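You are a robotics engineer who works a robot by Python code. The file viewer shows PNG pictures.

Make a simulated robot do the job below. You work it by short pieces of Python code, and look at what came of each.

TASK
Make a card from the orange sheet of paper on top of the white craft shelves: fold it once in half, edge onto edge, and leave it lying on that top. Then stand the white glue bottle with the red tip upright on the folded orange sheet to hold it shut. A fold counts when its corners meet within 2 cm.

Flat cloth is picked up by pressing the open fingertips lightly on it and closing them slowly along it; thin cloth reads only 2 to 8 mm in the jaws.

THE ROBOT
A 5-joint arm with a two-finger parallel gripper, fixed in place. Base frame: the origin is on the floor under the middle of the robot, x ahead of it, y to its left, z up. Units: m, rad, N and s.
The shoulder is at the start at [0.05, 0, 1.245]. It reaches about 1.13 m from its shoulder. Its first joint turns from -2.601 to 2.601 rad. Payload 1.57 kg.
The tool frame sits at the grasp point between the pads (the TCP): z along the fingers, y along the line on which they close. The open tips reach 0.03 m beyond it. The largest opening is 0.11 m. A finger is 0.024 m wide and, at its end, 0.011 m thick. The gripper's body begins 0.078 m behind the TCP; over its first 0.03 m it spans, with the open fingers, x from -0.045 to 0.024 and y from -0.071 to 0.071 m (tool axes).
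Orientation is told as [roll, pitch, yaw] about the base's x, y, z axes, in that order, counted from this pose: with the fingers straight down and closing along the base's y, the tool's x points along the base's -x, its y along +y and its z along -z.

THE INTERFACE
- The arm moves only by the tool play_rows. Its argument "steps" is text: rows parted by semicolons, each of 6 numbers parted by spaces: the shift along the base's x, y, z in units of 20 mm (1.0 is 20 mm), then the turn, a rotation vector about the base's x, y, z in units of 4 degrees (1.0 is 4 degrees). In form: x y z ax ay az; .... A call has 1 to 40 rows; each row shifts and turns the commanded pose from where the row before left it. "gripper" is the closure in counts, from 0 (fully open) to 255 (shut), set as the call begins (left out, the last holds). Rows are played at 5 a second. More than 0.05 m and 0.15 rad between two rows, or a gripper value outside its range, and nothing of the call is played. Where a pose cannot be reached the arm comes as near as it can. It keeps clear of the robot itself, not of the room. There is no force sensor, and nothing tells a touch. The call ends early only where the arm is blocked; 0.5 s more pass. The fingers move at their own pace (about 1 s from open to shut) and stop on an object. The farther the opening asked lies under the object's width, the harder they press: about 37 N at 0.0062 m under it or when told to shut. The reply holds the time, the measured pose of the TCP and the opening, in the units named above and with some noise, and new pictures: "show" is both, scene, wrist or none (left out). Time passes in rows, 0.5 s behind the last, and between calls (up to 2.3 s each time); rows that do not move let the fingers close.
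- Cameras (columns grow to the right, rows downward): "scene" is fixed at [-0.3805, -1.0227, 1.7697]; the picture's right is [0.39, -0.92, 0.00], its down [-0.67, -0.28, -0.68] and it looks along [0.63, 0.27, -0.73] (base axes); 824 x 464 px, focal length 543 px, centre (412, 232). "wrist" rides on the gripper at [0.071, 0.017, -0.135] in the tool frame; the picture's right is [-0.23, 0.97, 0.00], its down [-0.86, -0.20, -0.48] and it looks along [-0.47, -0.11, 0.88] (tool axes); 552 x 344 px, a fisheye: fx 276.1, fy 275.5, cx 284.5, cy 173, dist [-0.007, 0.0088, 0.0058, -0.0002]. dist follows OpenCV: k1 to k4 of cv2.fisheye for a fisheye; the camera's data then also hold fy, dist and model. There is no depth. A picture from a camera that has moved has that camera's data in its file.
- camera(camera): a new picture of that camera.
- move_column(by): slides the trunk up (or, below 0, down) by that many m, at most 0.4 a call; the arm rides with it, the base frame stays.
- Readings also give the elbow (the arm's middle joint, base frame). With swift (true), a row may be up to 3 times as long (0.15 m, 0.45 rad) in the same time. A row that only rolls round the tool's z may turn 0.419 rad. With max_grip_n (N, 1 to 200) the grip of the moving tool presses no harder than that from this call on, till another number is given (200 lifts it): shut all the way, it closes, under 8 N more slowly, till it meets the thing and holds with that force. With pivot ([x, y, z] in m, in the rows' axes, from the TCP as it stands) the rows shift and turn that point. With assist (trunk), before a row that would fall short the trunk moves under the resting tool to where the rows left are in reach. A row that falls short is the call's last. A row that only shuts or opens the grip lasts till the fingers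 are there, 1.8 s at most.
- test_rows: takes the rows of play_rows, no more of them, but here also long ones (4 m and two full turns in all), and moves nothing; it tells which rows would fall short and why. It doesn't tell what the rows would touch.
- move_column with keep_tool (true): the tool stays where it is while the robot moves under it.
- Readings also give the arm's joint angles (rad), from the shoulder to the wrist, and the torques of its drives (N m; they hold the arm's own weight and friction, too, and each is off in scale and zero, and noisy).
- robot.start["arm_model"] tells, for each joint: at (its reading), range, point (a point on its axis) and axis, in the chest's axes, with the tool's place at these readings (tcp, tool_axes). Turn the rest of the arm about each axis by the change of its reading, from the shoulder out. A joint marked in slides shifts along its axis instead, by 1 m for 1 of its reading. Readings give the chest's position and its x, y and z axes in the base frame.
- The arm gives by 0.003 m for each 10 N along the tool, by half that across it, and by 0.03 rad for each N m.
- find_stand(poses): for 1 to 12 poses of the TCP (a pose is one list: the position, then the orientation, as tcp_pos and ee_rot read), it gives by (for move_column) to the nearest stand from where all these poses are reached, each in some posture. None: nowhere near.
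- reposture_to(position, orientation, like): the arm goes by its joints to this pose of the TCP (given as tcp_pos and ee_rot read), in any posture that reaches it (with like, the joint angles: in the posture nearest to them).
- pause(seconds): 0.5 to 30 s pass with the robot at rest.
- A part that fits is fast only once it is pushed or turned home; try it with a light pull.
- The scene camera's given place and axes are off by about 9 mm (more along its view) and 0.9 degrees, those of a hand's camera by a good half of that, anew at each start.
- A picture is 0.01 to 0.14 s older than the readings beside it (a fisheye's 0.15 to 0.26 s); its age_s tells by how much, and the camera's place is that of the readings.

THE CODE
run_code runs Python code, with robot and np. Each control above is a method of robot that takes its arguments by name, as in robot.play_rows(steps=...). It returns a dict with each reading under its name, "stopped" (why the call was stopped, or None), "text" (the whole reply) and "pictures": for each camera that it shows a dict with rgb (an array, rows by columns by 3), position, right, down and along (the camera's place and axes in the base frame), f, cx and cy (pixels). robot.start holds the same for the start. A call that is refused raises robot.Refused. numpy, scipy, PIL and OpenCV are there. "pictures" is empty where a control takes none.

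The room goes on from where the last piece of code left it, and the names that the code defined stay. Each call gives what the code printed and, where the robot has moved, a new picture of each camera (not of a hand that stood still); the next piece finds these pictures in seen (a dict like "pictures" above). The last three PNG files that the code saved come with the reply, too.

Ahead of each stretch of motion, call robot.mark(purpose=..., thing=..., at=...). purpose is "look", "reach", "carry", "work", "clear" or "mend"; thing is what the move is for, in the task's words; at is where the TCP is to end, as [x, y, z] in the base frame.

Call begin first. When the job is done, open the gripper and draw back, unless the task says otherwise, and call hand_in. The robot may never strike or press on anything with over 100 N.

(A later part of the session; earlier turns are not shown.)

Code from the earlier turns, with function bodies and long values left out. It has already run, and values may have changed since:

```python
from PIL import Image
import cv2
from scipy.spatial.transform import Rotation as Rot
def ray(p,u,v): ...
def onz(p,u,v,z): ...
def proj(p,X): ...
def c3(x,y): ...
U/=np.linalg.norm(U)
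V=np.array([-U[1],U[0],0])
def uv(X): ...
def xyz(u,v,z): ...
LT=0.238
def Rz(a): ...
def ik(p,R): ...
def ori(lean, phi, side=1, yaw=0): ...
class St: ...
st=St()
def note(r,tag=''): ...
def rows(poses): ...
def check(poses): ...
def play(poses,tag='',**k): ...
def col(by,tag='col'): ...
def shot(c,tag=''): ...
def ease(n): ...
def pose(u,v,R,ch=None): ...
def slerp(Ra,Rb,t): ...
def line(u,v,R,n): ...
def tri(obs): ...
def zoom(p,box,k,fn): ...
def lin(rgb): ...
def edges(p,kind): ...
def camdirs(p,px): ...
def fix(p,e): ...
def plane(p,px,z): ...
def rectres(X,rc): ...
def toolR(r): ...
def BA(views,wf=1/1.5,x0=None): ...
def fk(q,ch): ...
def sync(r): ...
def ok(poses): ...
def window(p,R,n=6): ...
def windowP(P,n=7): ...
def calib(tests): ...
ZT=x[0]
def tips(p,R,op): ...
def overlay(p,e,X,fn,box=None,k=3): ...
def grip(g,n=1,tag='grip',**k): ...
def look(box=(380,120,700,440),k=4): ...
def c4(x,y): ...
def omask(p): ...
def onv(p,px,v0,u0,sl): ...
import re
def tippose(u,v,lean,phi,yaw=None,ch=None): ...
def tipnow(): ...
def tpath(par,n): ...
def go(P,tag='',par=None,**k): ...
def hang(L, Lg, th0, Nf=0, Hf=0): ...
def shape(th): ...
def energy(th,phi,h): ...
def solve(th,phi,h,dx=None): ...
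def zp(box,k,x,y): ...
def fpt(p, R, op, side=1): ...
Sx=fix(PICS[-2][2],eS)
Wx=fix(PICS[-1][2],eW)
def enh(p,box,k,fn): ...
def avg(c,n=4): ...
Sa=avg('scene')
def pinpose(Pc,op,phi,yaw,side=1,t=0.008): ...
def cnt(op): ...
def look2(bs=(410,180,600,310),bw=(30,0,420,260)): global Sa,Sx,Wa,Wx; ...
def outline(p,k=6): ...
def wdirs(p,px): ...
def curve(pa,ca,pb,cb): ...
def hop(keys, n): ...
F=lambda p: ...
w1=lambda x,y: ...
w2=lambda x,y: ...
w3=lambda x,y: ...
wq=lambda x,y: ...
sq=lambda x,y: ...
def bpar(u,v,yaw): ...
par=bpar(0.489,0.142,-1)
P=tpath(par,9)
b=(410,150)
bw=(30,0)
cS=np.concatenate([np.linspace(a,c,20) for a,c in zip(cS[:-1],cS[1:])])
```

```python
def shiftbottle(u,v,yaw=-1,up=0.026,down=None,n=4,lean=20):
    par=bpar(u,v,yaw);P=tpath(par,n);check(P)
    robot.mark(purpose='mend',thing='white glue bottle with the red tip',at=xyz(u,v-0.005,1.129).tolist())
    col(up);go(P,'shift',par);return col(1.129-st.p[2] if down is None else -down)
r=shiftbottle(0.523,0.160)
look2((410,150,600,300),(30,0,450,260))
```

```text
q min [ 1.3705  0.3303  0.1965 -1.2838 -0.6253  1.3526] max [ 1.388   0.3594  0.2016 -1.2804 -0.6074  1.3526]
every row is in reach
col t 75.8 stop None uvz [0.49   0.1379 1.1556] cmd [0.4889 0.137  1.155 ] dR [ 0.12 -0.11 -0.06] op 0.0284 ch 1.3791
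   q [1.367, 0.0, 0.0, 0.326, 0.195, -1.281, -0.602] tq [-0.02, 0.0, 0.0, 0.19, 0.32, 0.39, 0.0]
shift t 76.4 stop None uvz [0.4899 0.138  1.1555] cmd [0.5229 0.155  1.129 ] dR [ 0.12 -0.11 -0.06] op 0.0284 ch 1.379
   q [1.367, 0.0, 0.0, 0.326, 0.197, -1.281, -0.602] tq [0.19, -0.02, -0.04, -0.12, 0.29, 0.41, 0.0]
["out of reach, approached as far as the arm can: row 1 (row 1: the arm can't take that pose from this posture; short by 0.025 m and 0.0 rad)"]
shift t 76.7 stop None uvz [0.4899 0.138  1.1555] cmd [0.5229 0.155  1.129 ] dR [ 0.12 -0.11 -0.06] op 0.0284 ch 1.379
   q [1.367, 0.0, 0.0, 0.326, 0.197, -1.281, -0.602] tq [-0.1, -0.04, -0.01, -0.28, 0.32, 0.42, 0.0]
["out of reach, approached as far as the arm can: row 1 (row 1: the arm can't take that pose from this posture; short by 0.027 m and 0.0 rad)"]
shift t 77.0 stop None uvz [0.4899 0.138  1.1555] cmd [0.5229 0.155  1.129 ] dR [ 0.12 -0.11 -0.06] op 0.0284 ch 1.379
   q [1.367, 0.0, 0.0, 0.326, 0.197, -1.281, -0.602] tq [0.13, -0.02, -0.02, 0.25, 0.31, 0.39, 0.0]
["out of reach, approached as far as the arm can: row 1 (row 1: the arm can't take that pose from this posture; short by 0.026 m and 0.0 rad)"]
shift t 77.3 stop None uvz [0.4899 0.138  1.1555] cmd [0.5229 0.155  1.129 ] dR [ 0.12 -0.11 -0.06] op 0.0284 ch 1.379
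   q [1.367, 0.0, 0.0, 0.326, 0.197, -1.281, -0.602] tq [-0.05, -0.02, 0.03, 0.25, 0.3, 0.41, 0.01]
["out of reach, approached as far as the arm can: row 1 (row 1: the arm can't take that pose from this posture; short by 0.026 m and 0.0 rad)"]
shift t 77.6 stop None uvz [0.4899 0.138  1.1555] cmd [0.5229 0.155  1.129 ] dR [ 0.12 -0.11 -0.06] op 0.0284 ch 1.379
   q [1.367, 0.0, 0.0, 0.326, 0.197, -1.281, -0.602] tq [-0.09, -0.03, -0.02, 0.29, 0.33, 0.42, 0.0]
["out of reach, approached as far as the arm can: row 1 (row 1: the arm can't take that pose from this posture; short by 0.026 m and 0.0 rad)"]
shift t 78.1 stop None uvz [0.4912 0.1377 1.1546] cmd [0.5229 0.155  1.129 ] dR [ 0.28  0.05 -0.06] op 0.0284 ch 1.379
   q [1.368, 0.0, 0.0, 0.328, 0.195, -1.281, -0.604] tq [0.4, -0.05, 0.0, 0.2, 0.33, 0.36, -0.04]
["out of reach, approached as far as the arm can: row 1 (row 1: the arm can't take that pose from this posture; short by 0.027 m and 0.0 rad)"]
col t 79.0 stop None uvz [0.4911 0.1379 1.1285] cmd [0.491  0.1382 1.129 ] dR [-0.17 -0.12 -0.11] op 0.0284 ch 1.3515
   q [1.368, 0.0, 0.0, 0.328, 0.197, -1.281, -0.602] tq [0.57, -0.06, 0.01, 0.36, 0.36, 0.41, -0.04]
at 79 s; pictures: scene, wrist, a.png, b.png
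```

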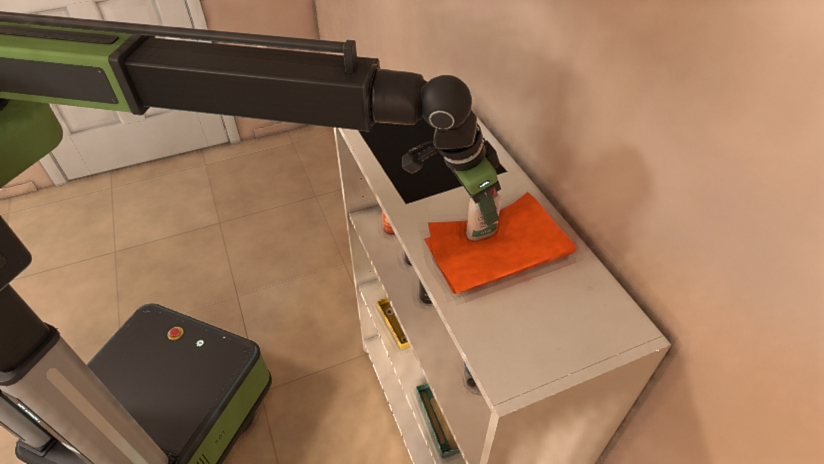

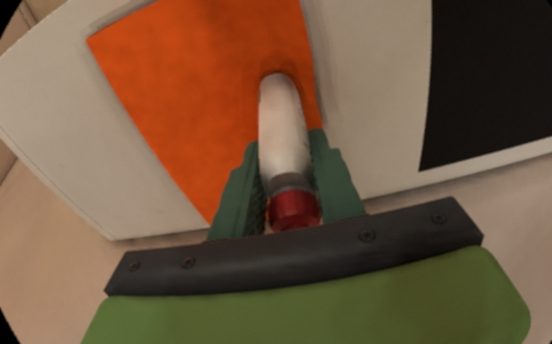

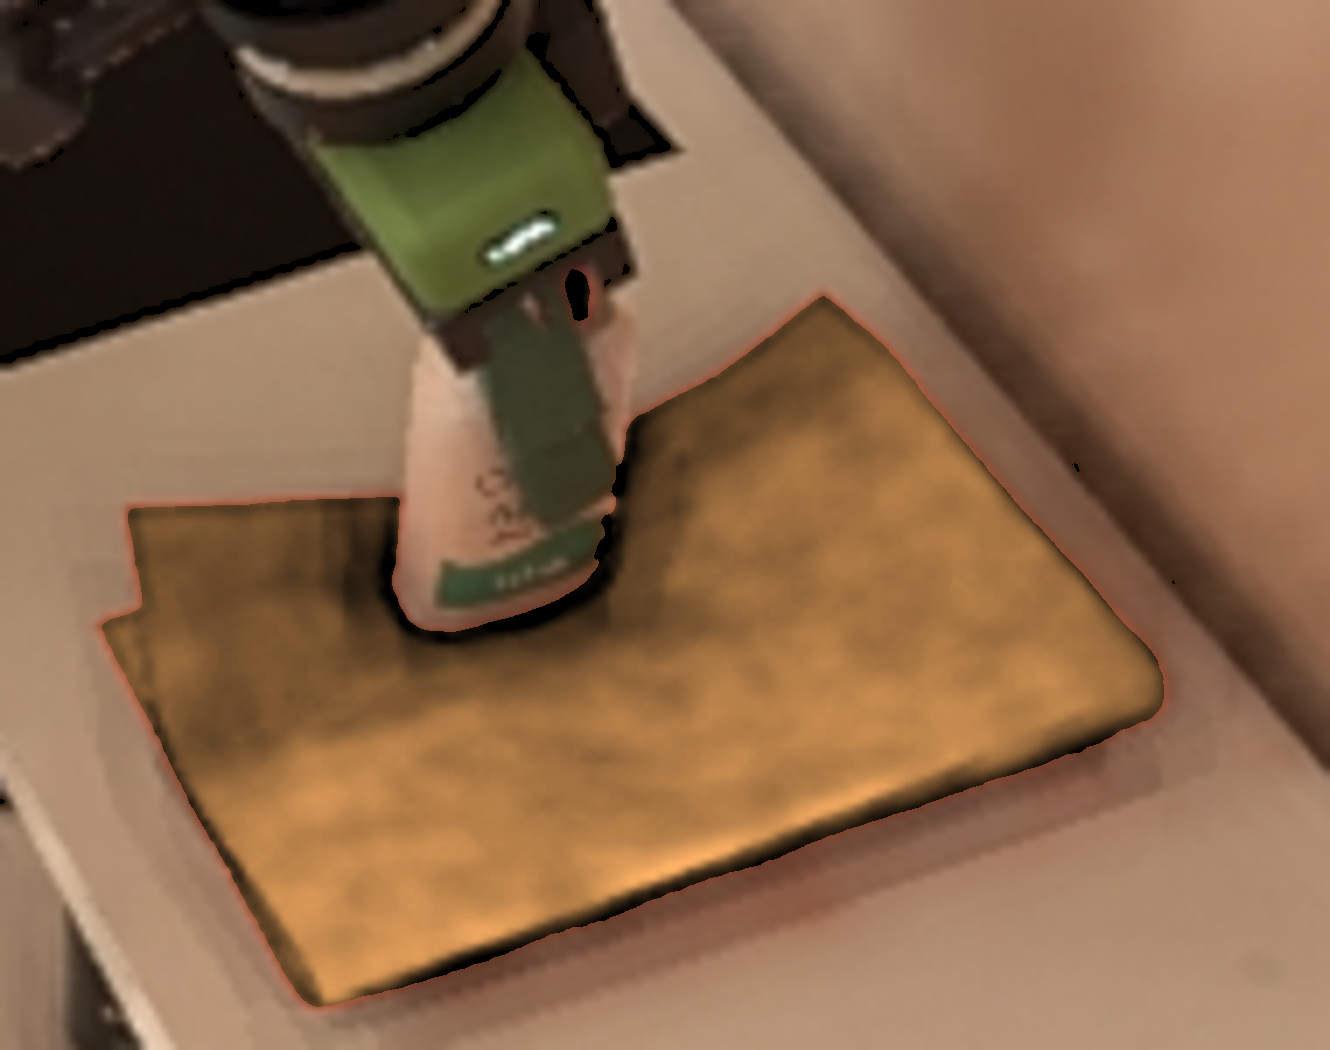

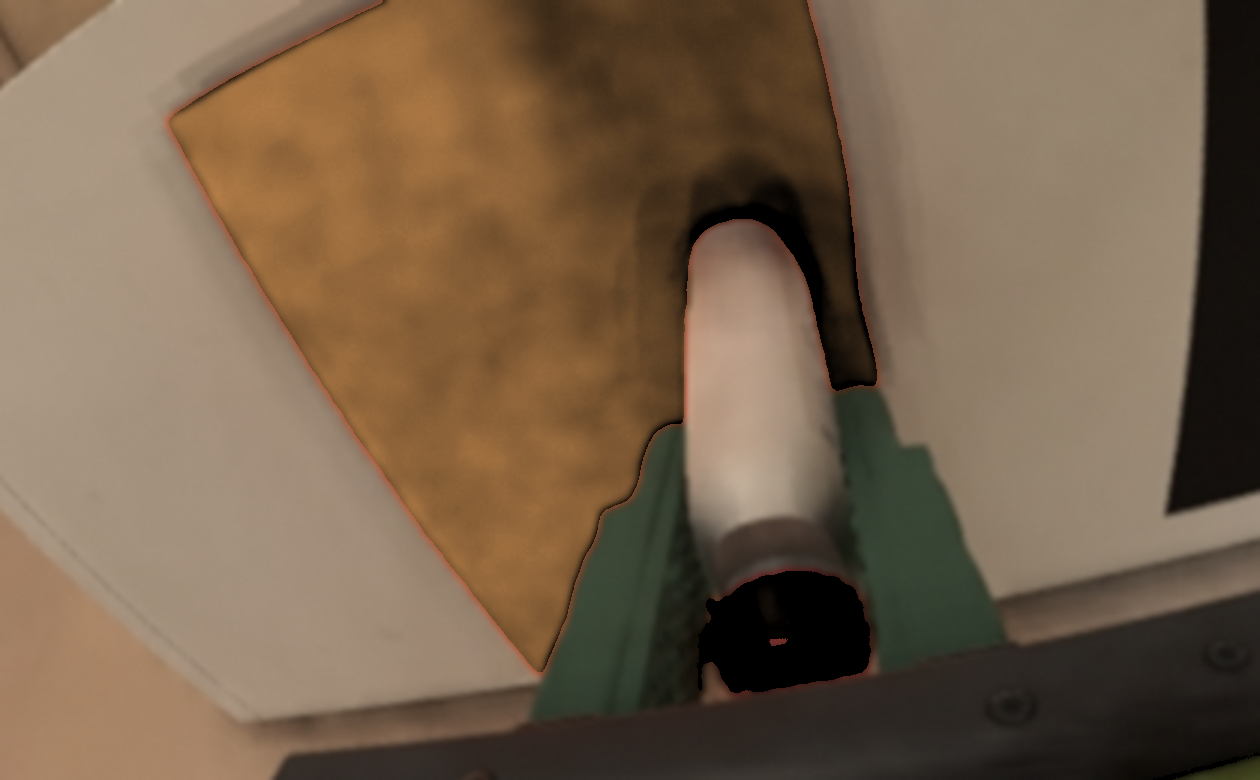

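```python
def go(P,tag='',par=None,**k):
    last=None
    for _ in range(4):
        r=play(P,tag,**k)
        m=re.search(r'as far as the arm can: row (\d+)',r['text'])
        if not m: break
        print([l for l in r['text'].split('\n') if 'row' in l]);i=int(m.group(1))
        q=r['joint angles'];pf,Rf=fk(q,st.ch);Rm=toolR(r);st.R=slerp(Rf,Rm,0.5);st.p=np.r_[(pf[:2]+np.array(r['tcp_pos'][:2]))/2,st.ch+LT*st.R[2,2]]
        P=P[i-1:]
        if r['stopped'] or (i==1 and last is not None): raise RuntimeError('rows fall short')
        last=i
    if par is not None: st.par=np.array(par,float)
    return r
st.par=np.array([*tipnow()[:2],20,0,-1]);print(st.par,st.ch,np.degrees(Rot.from_matrix(ori(20,0,-1,-1)@st.R.T).as_rotvec()))
def shiftbottle(u,v,yaw=-1,up=0.026,z=1.129,n=4):
    par=bpar(u,v,yaw)
    robot.mark(purpose='mend',thing='white glue bottle with the red tip',at=xyz(u,v-0.005,z).tolist())
    col(up);P=tpath(par,n);assert ok(P);go(P,'shift',par);return col(z-st.p[2])
check(tpath(bpar(0.523,0.160,-1),4))
r=shiftbottle(0.523,0.160)
look2((410,150,600,300),(30,0,450,260))
```

```text
[ 0.4912  0.1483 20.      0.     -1.    ] 1.3528645220136681 [-0.1718 -0.0451  0.0495]
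q min [ 1.3716  0.332   0.1968 -1.2838 -0.6253  1.3529] max [ 1.388   0.3594  0.2016 -1.2806 -0.6085  1.3529]
every row is in reach
col t 80.0 stop None uvz [0.491  0.1388 1.1543] cmd [0.491  0.1382 1.155 ] dR [-0.02 -0.12 -0.13] op 0.0284 ch 1.3787
   q [1.368, 0.0, 0.0, 0.328, 0.195, -1.281, -0.602] tq [-0.01, -0.01, -0.03, 0.29, 0.32, 0.42, -0.01]
shift t 81.3 stop None uvz [0.5226 0.1557 1.1552] cmd [0.5229 0.155  1.1552] dR [ 0.12 -0.11 -0.18] op 0.0284 ch 1.3781
   q [1.388, 0.0, 0.0, 0.36, 0.202, -1.285, -0.623] tq [-0.34, -0.02, 0.03, 0.25, 0.24, 0.33, 0.03]
col t 82.2 stop None uvz [0.5233 0.1563 1.1273] cmd [0.5229 0.155  1.129 ] dR [ 0.04 -0.04 -0.22] op 0.0284 ch 1.3523
   q [1.388, 0.0, 0.0, 0.36, 0.201, -1.285, -0.621] tq [0.22, -0.01, -0.01, -0.3, 0.31, 0.4, 0.0]
at 83 s; pictures: scene, wrist, a.png, b.png
```

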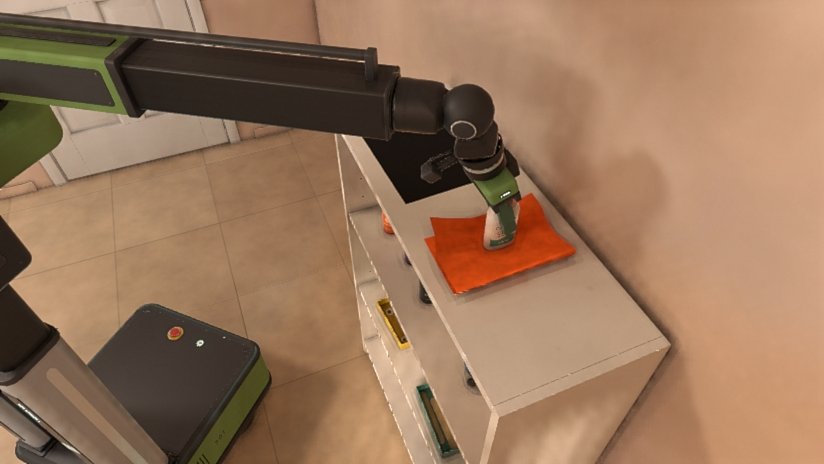

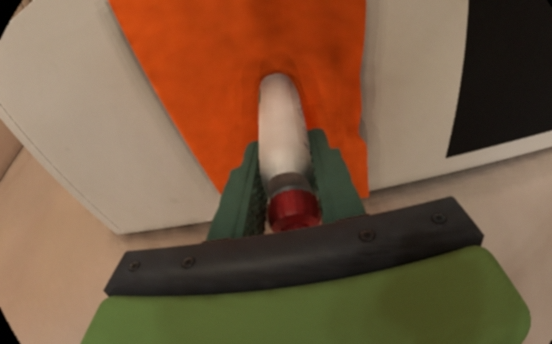

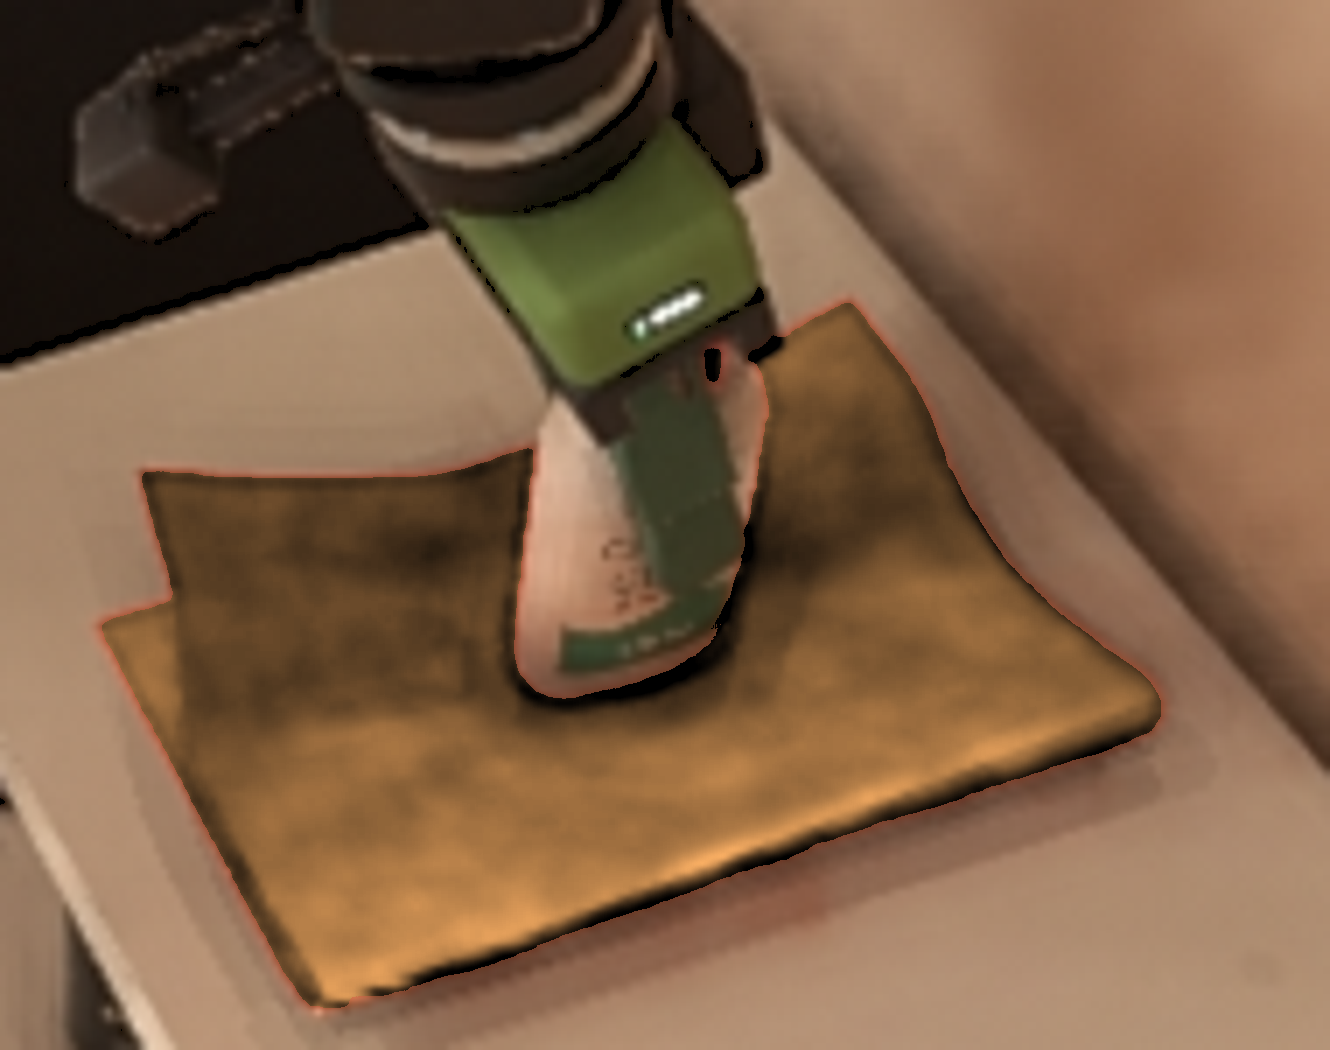

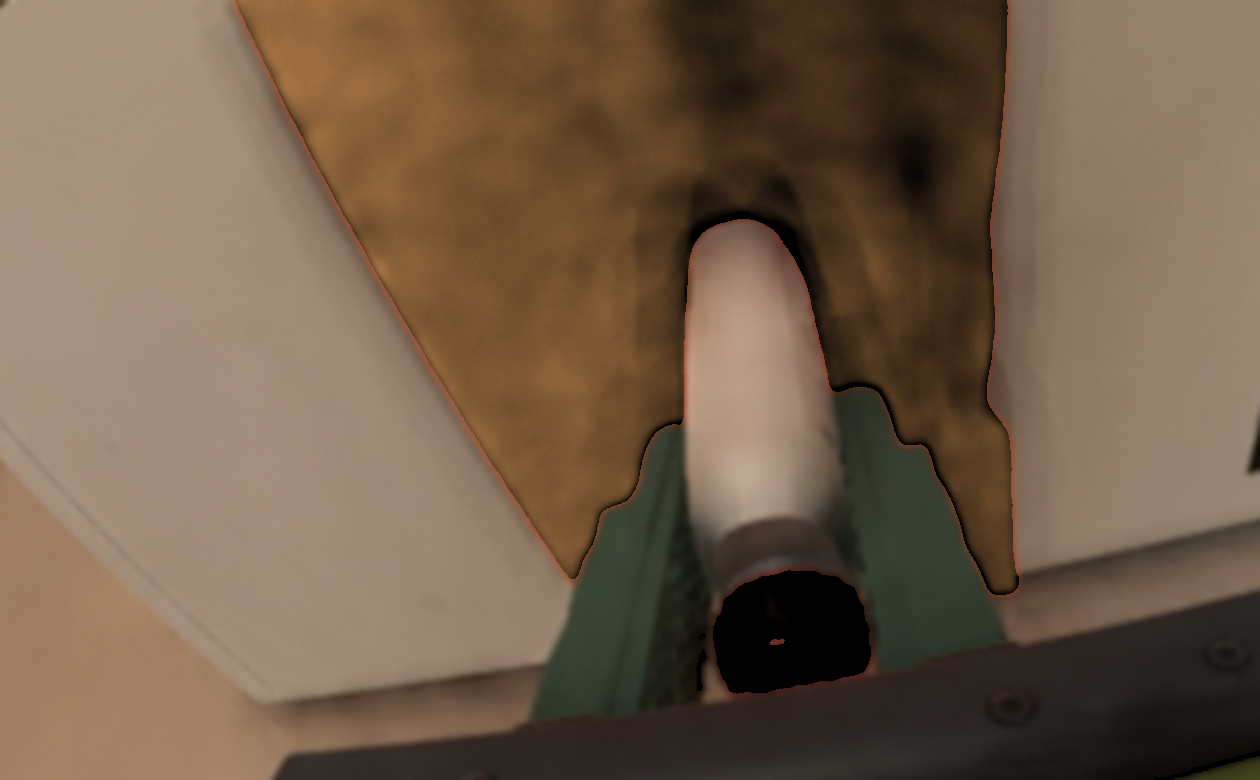

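```python
def topedge(Sx,xs=(430,445,460,475)):
    m=omask(Sx);m[:,:420]=0;m[:170]=0;return m
def corners(Sx):
    c=outline(Sx);A=c[np.argmin(c[:,0]*1.0+c[:,1]*1.0)];B=c[np.argmin(c[:,1]-0.15*c[:,0])] if False else None
    return A
robot.mark(purpose='mend',thing='white glue bottle with the red tip',at=(st.p+np.array([0,0,0.008])).tolist())
ims=[Sa['rgb']]
for dz in(0.003,0.004):
    r=col(dz);ims.append(avg('scene',2)['rgb'])
Image.fromarray(np.vstack([cv2.resize(i[180:300,410:600],None,fx=5,fy=5,interpolation=cv2.INTER_CUBIC) for i in ims])).save('a.png')
```

```text
col t 83.3 stop None uvz [0.5228 0.1556 1.131 ] cmd [0.5229 0.155  1.132 ] dR [ 0.04 -0.04 -0.22] op 0.0284 ch 1.3548
   q [1.388, 0.0, 0.0, 0.36, 0.202, -1.285, -0.623] tq [0.35, -0.02, 0.01, 0.48, 0.33, 0.37, 0.0]
col t 84.2 stop None uvz [0.5222 0.1555 1.1347] cmd [0.5229 0.155  1.136 ] dR [ 0.04 -0.04 -0.22] op 0.0284 ch 1.3585
   q [1.388, 0.0, 0.0, 0.36, 0.202, -1.285, -0.623] tq [0.38, 0.0, 0.0, -0.24, 0.42, 0.49, -0.04]
at 84 s; pictures: scene, wrist, a.png
```

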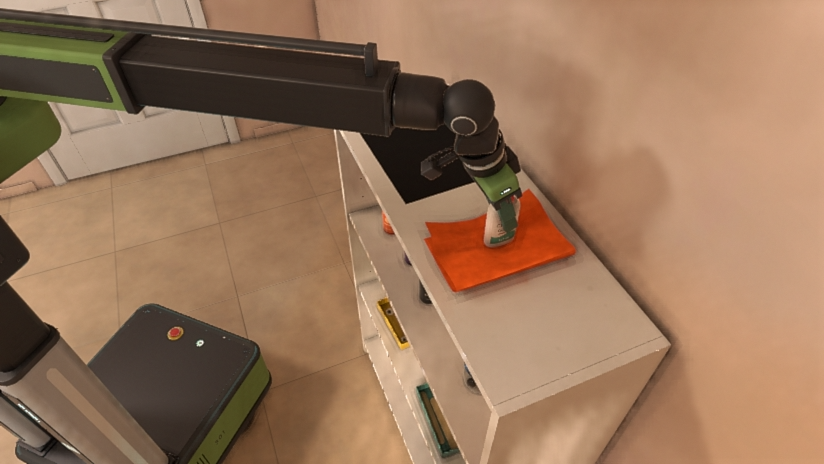

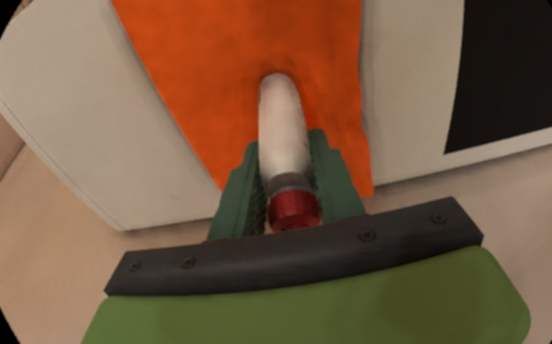

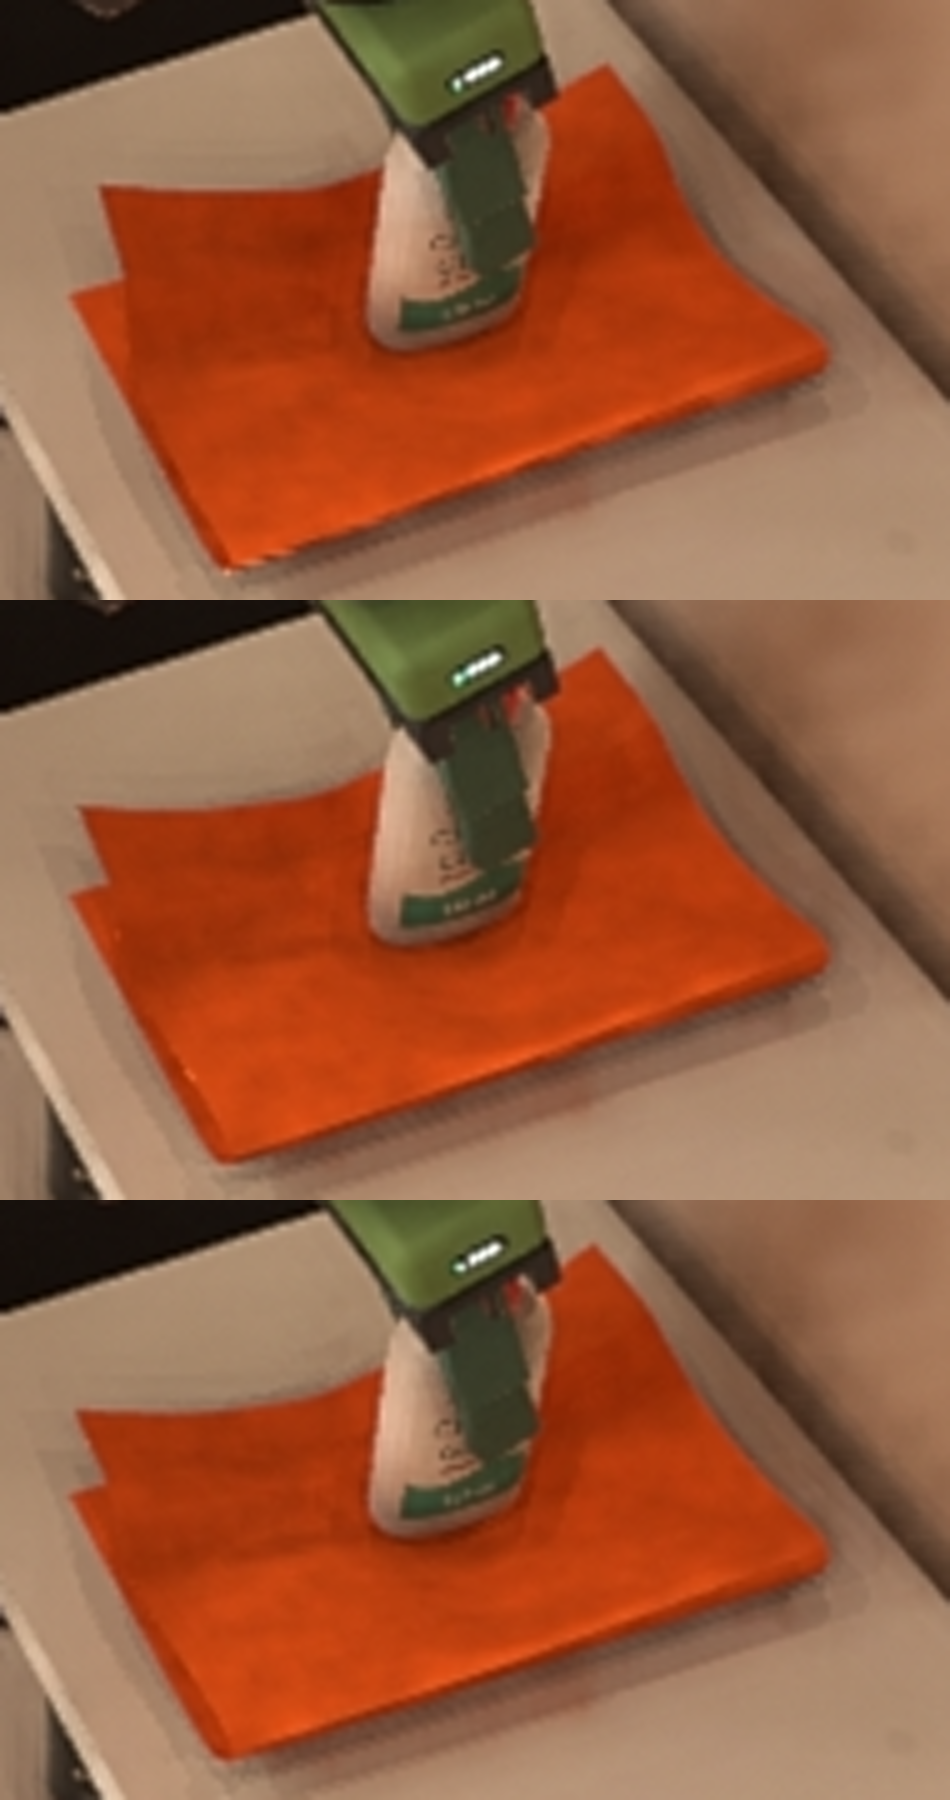

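```python
r=shiftbottle(0.469,0.150,up=0.024,z=1.132,n=5)
look2((410,150,600,300),(30,0,450,260))
```

```text
col t 85.1 stop None uvz [0.5221 0.1556 1.1595] cmd [0.5229 0.155  1.16  ] dR [ 0.16  0.01 -0.08] op 0.0284 ch 1.3837
   q [1.388, 0.0, 0.0, 0.36, 0.201, -1.285, -0.621] tq [0.49, -0.08, 0.0, 0.18, 0.38, 0.39, -0.04]
shift t 86.5 stop None uvz [0.4688 0.1449 1.1579] cmd [0.4689 0.145  1.16  ] dR [ 0.04  0.04 -0.12] op 0.0284 ch 1.3836
   q [1.34, 0.0, 0.0, 0.321, 0.187, -1.276, -0.574] tq [-0.36, -0.01, -0.02, 0.51, 0.36, 0.34, 0.04]
col t 87.4 stop None uvz [0.4682 0.1447 1.1329] cmd [0.4689 0.145  1.132 ] dR [ 0.12 -0.03 -0.08] op 0.0284 ch 1.3556
   q [1.34, 0.0, 0.0, 0.321, 0.188, -1.276, -0.574] tq [0.24, -0.02, -0.02, -0.16, 0.28, 0.36, 0.0]
at 88 s; pictures: scene, wrist, a.png, b.png
```

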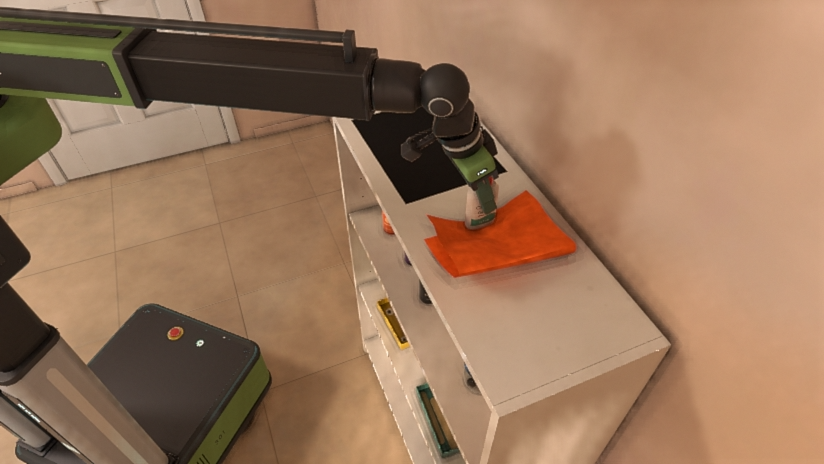

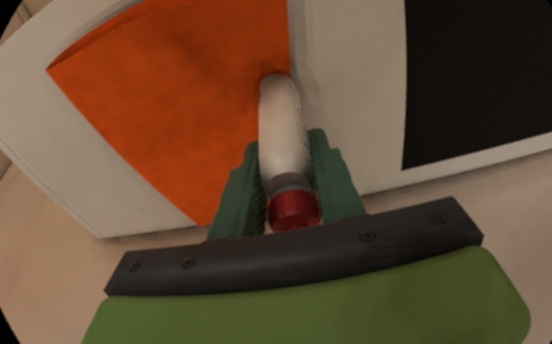

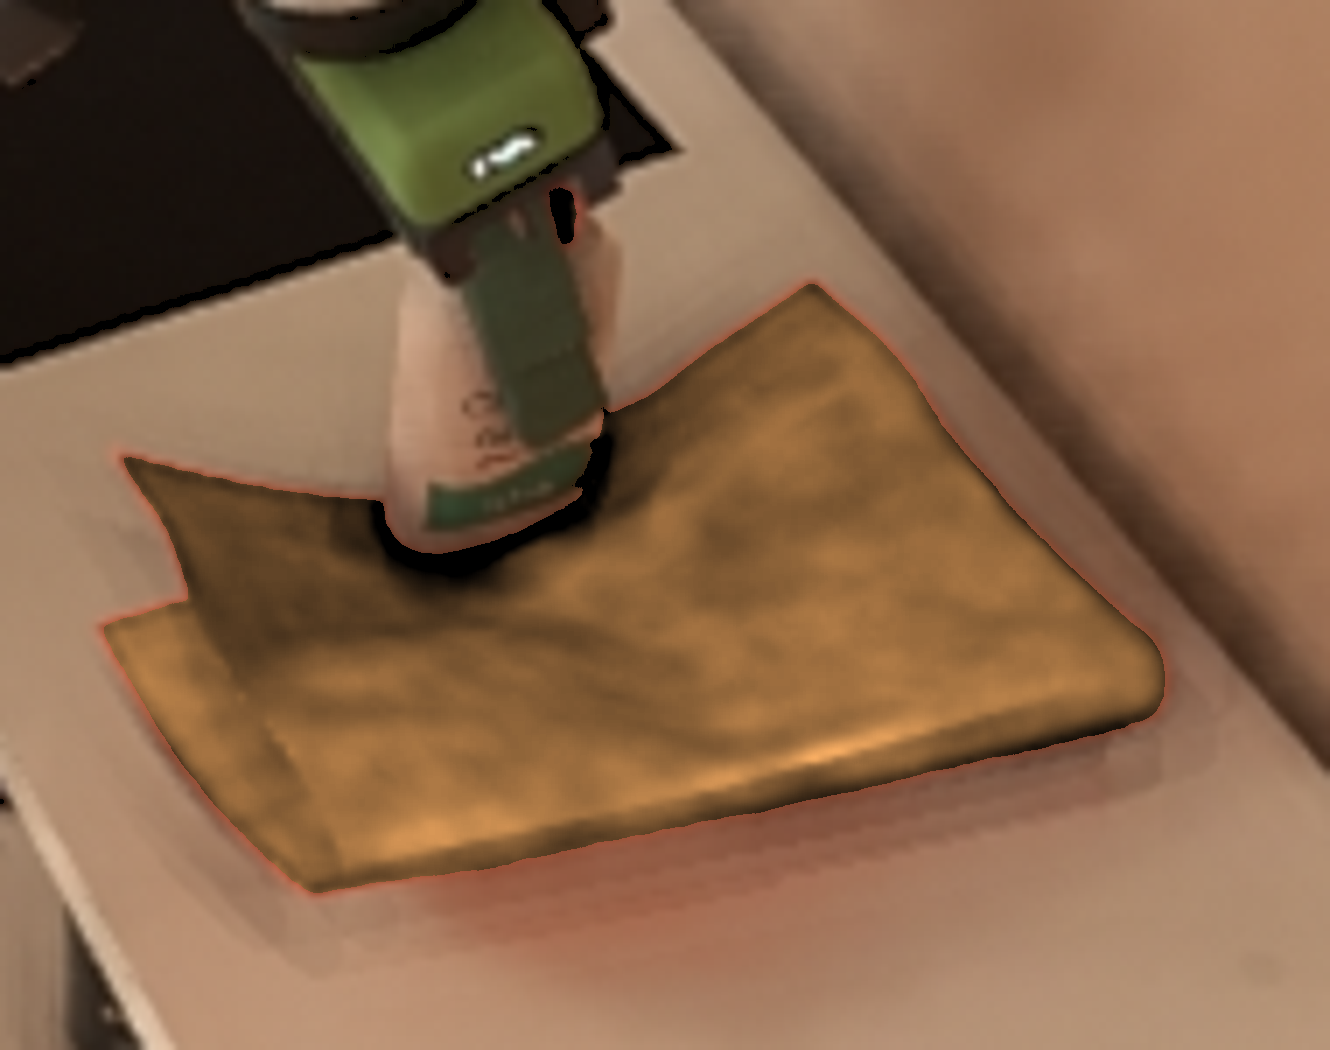

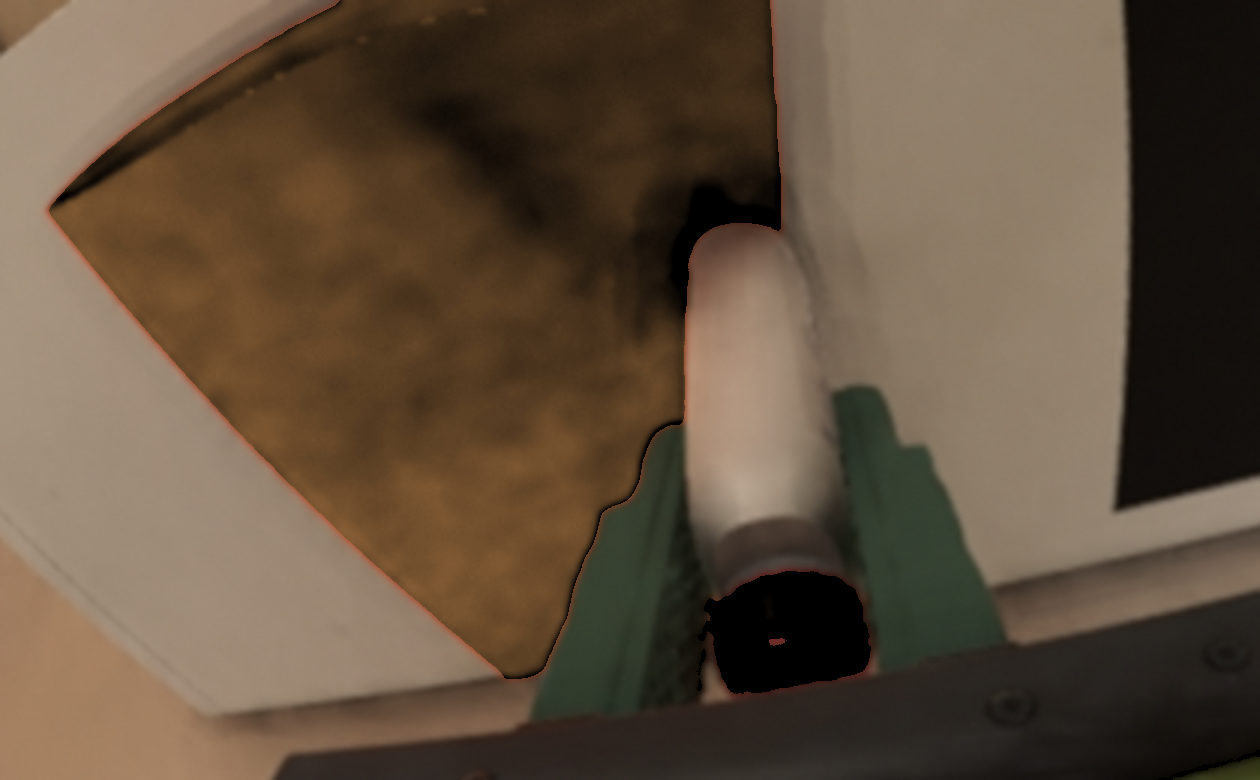

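```python
par=bpar(0.394,0.150,-1)
robot.mark(purpose='mend',thing='white glue bottle with the red tip',at=xyz(0.394,0.145,1.127).tolist())
col(0.03);P=tpath(par,6);assert ok(P);go(P,'park',par);r=col(1.127-st.p[2])
def ori2(lean,roll,yaw=-1):
    return ori(lean,0,-1,yaw)@Rz(np.radians(roll))
for roll in(-90,0,90,180,270):
    for (u,v,z,l) in[(0.557,0.035,1.07,75),(0.57,0.06,1.28,58),(0.48,0.035,1.07,75)]:
        R=ori2(l,roll);print(roll,'camera side u',round(R[:,0]@U,1),(u,v,z,l),ik(xyz(u,v,z),R))
look2((390,130,600,300),(0,0,552,260))
```

```text
col t 89.1 stop None uvz [0.4687 0.1461 1.162 ] cmd [0.4689 0.145  1.162 ] dR [ 0.16  0.01 -0.03] op 0.0284 ch 1.3859
   q [1.34, 0.0, 0.0, 0.321, 0.188, -1.276, -0.574] tq [-0.01, -0.03, 0.01, -0.27, 0.34, 0.41, 0.01]
park t 90.8 stop None uvz [0.3922 0.1451 1.1616] cmd [0.3939 0.145  1.162 ] dR [ 0.    0.   -0.18] op 0.0284 ch 1.3859
   q [1.262, 0.0, 0.0, 0.283, 0.162, -1.262, -0.492] tq [-0.4, 0.0, 0.02, 0.3, 0.35, 0.35, -0.01]
col t 91.8 stop None uvz [0.3921 0.1446 1.1259] cmd [0.3939 0.145  1.127 ] dR [ 0.04 -0.11 -0.08] op 0.0284 ch 1.3503
   q [1.262, 0.0, 0.0, 0.283, 0.164, -1.262, -0.492] tq [-0.16, -0.03, 0.01, 0.08, 0.2, 0.43, 0.01]
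-90 camera side u 1.0 (0.557, 0.035, 1.07, 75) [ 1.6479  0.1816  1.2299 -0.8852 -2.9206  1.1316]
-90 camera side u 1.0 (0.57, 0.06, 1.28, 58) [ 1.605   0.2267  0.8604 -0.9486 -2.6769  1.4061]
-90 camera side u 1.0 (0.48, 0.035, 1.07, 75) [ 1.5711  0.1245  1.2065 -0.8131 -2.8853  1.1316]
0 camera side u -0.0 (0.557, 0.035, 1.07, 75) [ 1.6479  0.1816  1.2299 -0.8852 -1.3498  1.1316]
0 camera side u -0.0 (0.57, 0.06, 1.28, 58) [ 1.605   0.2267  0.8604 -0.9486 -1.1061  1.4061]
0 camera side u -0.0 (0.48, 0.035, 1.07, 75) [ 1.5711  0.1245  1.2065 -0.8131 -1.3145  1.1316]
90 camera side u -1.0 (0.557, 0.035, 1.07, 75) [ 1.6479  0.1816  1.2299 -0.8852  0.221   1.1316]
90 camera side u -1.0 (0.57, 0.06, 1.28, 58) [ 1.605   0.2267  0.8604 -0.9486  0.4647  1.4061]
90 camera side u -1.0 (0.48, 0.035, 1.07, 75) [ 1.5711  0.1245  1.2065 -0.8131  0.2563  1.1316]
180 camera side u 0.0 (0.557, 0.035, 1.07, 75) [ 1.6479  0.1816  1.2299 -0.8852  1.7918  1.1316]
180 camera side u 0.0 (0.57, 0.06, 1.28, 58) [ 1.605   0.2267  0.8604 -0.9486  2.0355  1.4061]
180 camera side u 0.0 (0.48, 0.035, 1.07, 75) [ 1.5711  0.1245  1.2065 -0.8131  1.8271  1.1316]
270 camera side u 1.0 (0.557, 0.035, 1.07, 75) [ 1.6479  0.1816  1.2299 -0.8852 -2.9206  1.1316]
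270 camera side u 1.0 (0.57, 0.06, 1.28, 58) [ 1.605   0.2267  0.8604 -0.9486 -2.6769  1.4061]
270 camera side u 1.0 (0.48, 0.035, 1.07, 75) [ 1.5711  0.1245  1.2065 -0.8131 -2.8853  1.1316]
at 92 s; pictures: scene, wrist, a.png, b.png
```

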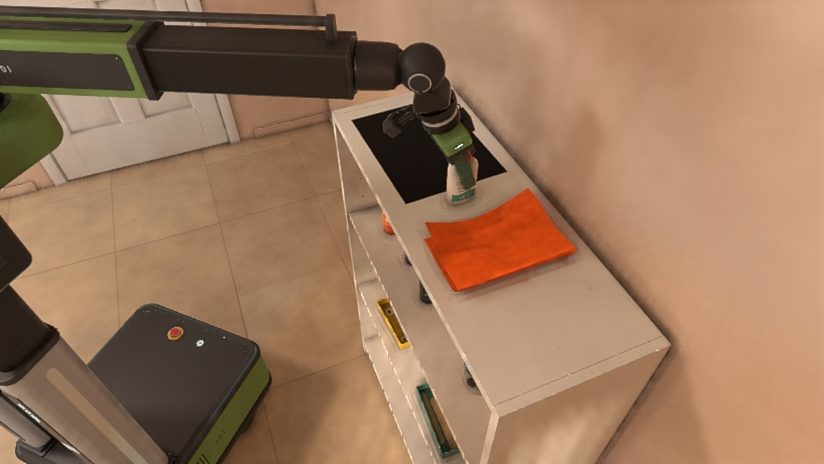

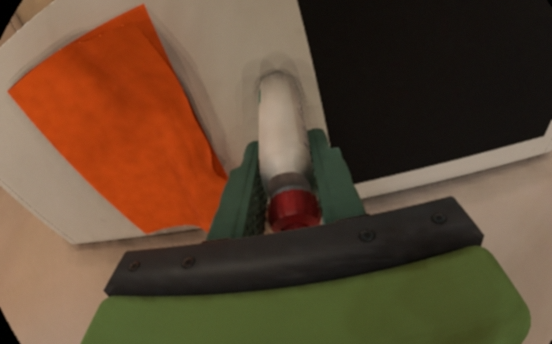

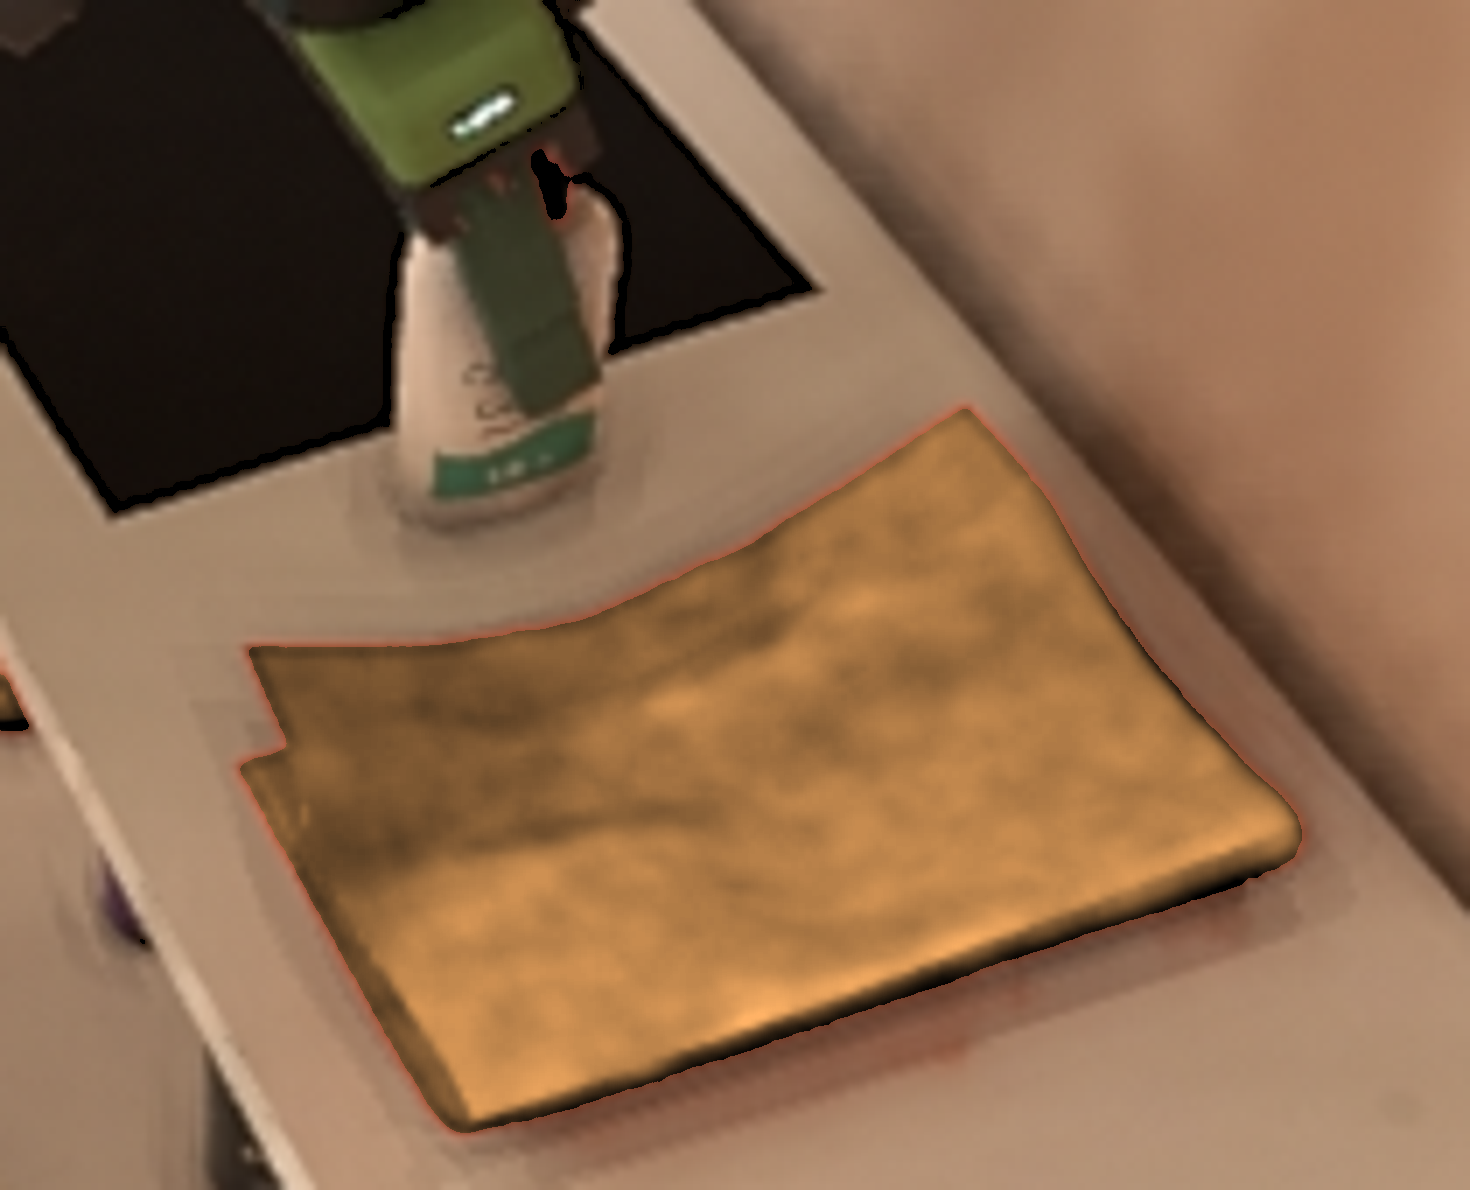

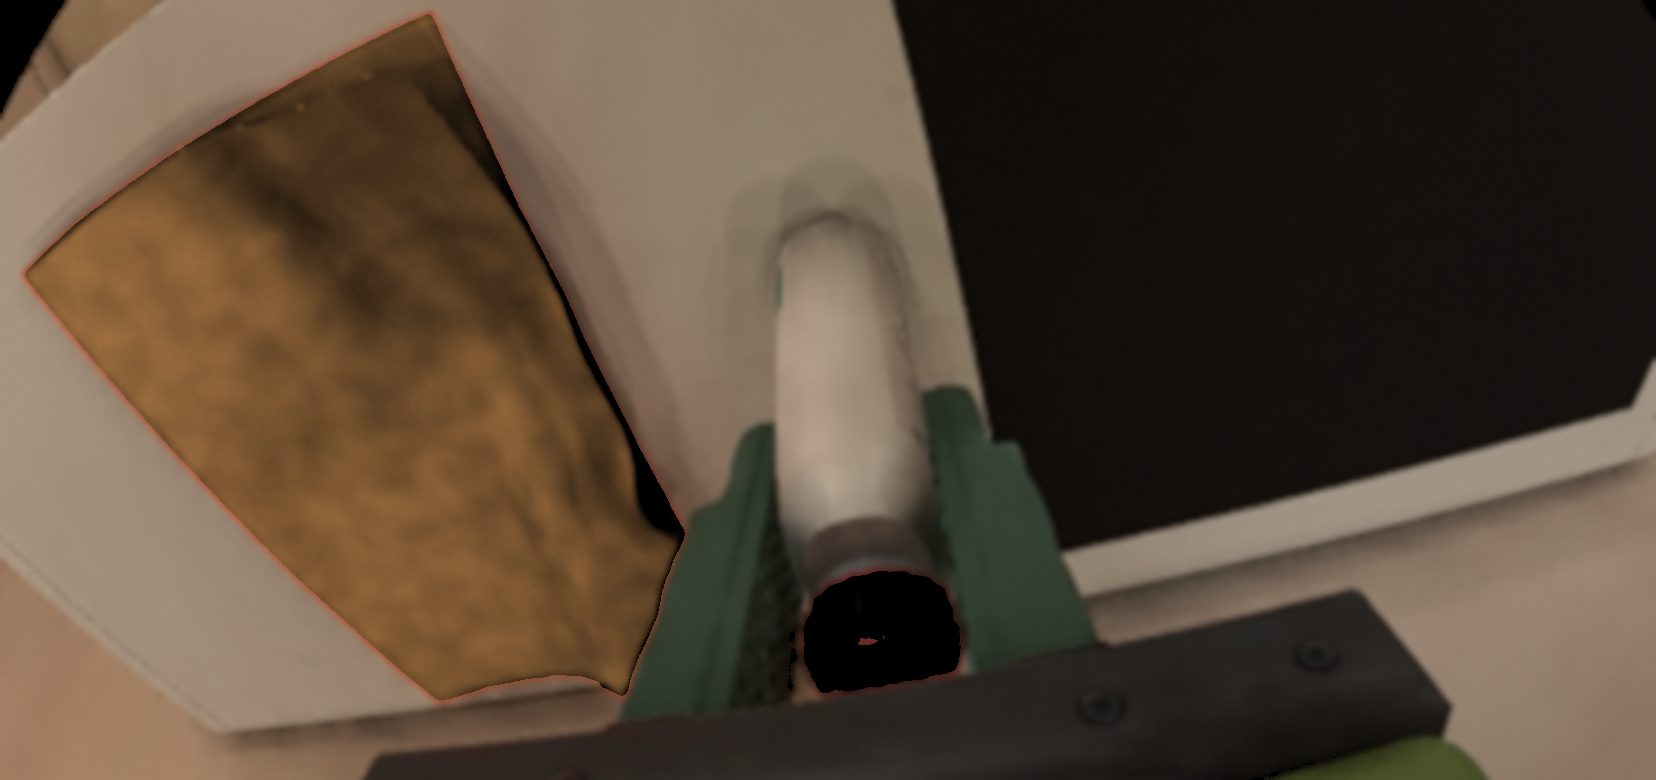

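```python
from scipy.interpolate import PchipInterpolator
def tp2(u,v,lean,roll,yaw=-1):
    R=ori2(lean,roll,yaw);t=xyz(u,v,st.ch+(LT+0.03)*R[2,2]);return (t-0.03*R[:,2],R)
def hop2(keys,n,ts=None):
    K=np.array([st.par2,*keys],float);f=PchipInterpolator(np.linspace(0,1,len(K)) if ts is None else ts,K);return [tp2(*f(t)) for t in ease(n)]
def steps(P):
    Q=[(st.p,st.R)]+P;return max(np.linalg.norm(a[0]-c[0]) for a,c in zip(Q,Q[1:])),max(Rot.from_matrix(a[1]@c[1].T).magnitude() for a,c in zip(Q,Q[1:]))
st.par2=np.array([*tipnow()[:2],20,0,-1.])
keys=[(0.394,0.085,23,0,-1),(0.45,0.025,46,35,-1),(0.555,0.010,75,90,-1)]
P=hop2(keys,26,[0,0.2,0.55,1]);check(P);print(steps(P))
print(np.array([[*uv(p+0.03*R[:,2])[0],*uv(p+R@np.array([0.071,0.017,-0.135]))[0]] for p,R in P])[::2].round(3))
```

```text
q min [ 1.2644  0.1185  0.1642 -1.2614 -0.5649  1.3506] max [ 1.7076  0.2818  1.245  -0.9343  0.1963  1.3506]
every row is in reach
(np.float64(0.020375576121329966), 0.1610013079669283)
[[ 0.394  0.154  1.099  0.375  0.031  1.23 ]
 [ 0.394  0.142  1.099  0.375  0.019  1.23 ]
 [ 0.394  0.12   1.1    0.375 -0.005  1.229]
 [ 0.394  0.093  1.103  0.375 -0.035  1.228]
 [ 0.397  0.069  1.109  0.375 -0.065  1.227]
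 [ 0.415  0.046  1.126  0.379 -0.098  1.229]
 [ 0.44   0.029  1.153  0.388 -0.121  1.238]
 [ 0.464  0.021  1.18   0.4   -0.131  1.254]
 [ 0.488  0.016  1.208  0.417 -0.136  1.274]
 [ 0.511  0.012  1.234  0.436 -0.139  1.296]
 [ 0.531  0.011  1.256  0.456 -0.142  1.316]
 [ 0.546  0.01   1.272  0.471 -0.143  1.331]
 [ 0.554  0.01   1.28   0.48  -0.144  1.339]]
at 92 s; pictures: scene, wrist
```

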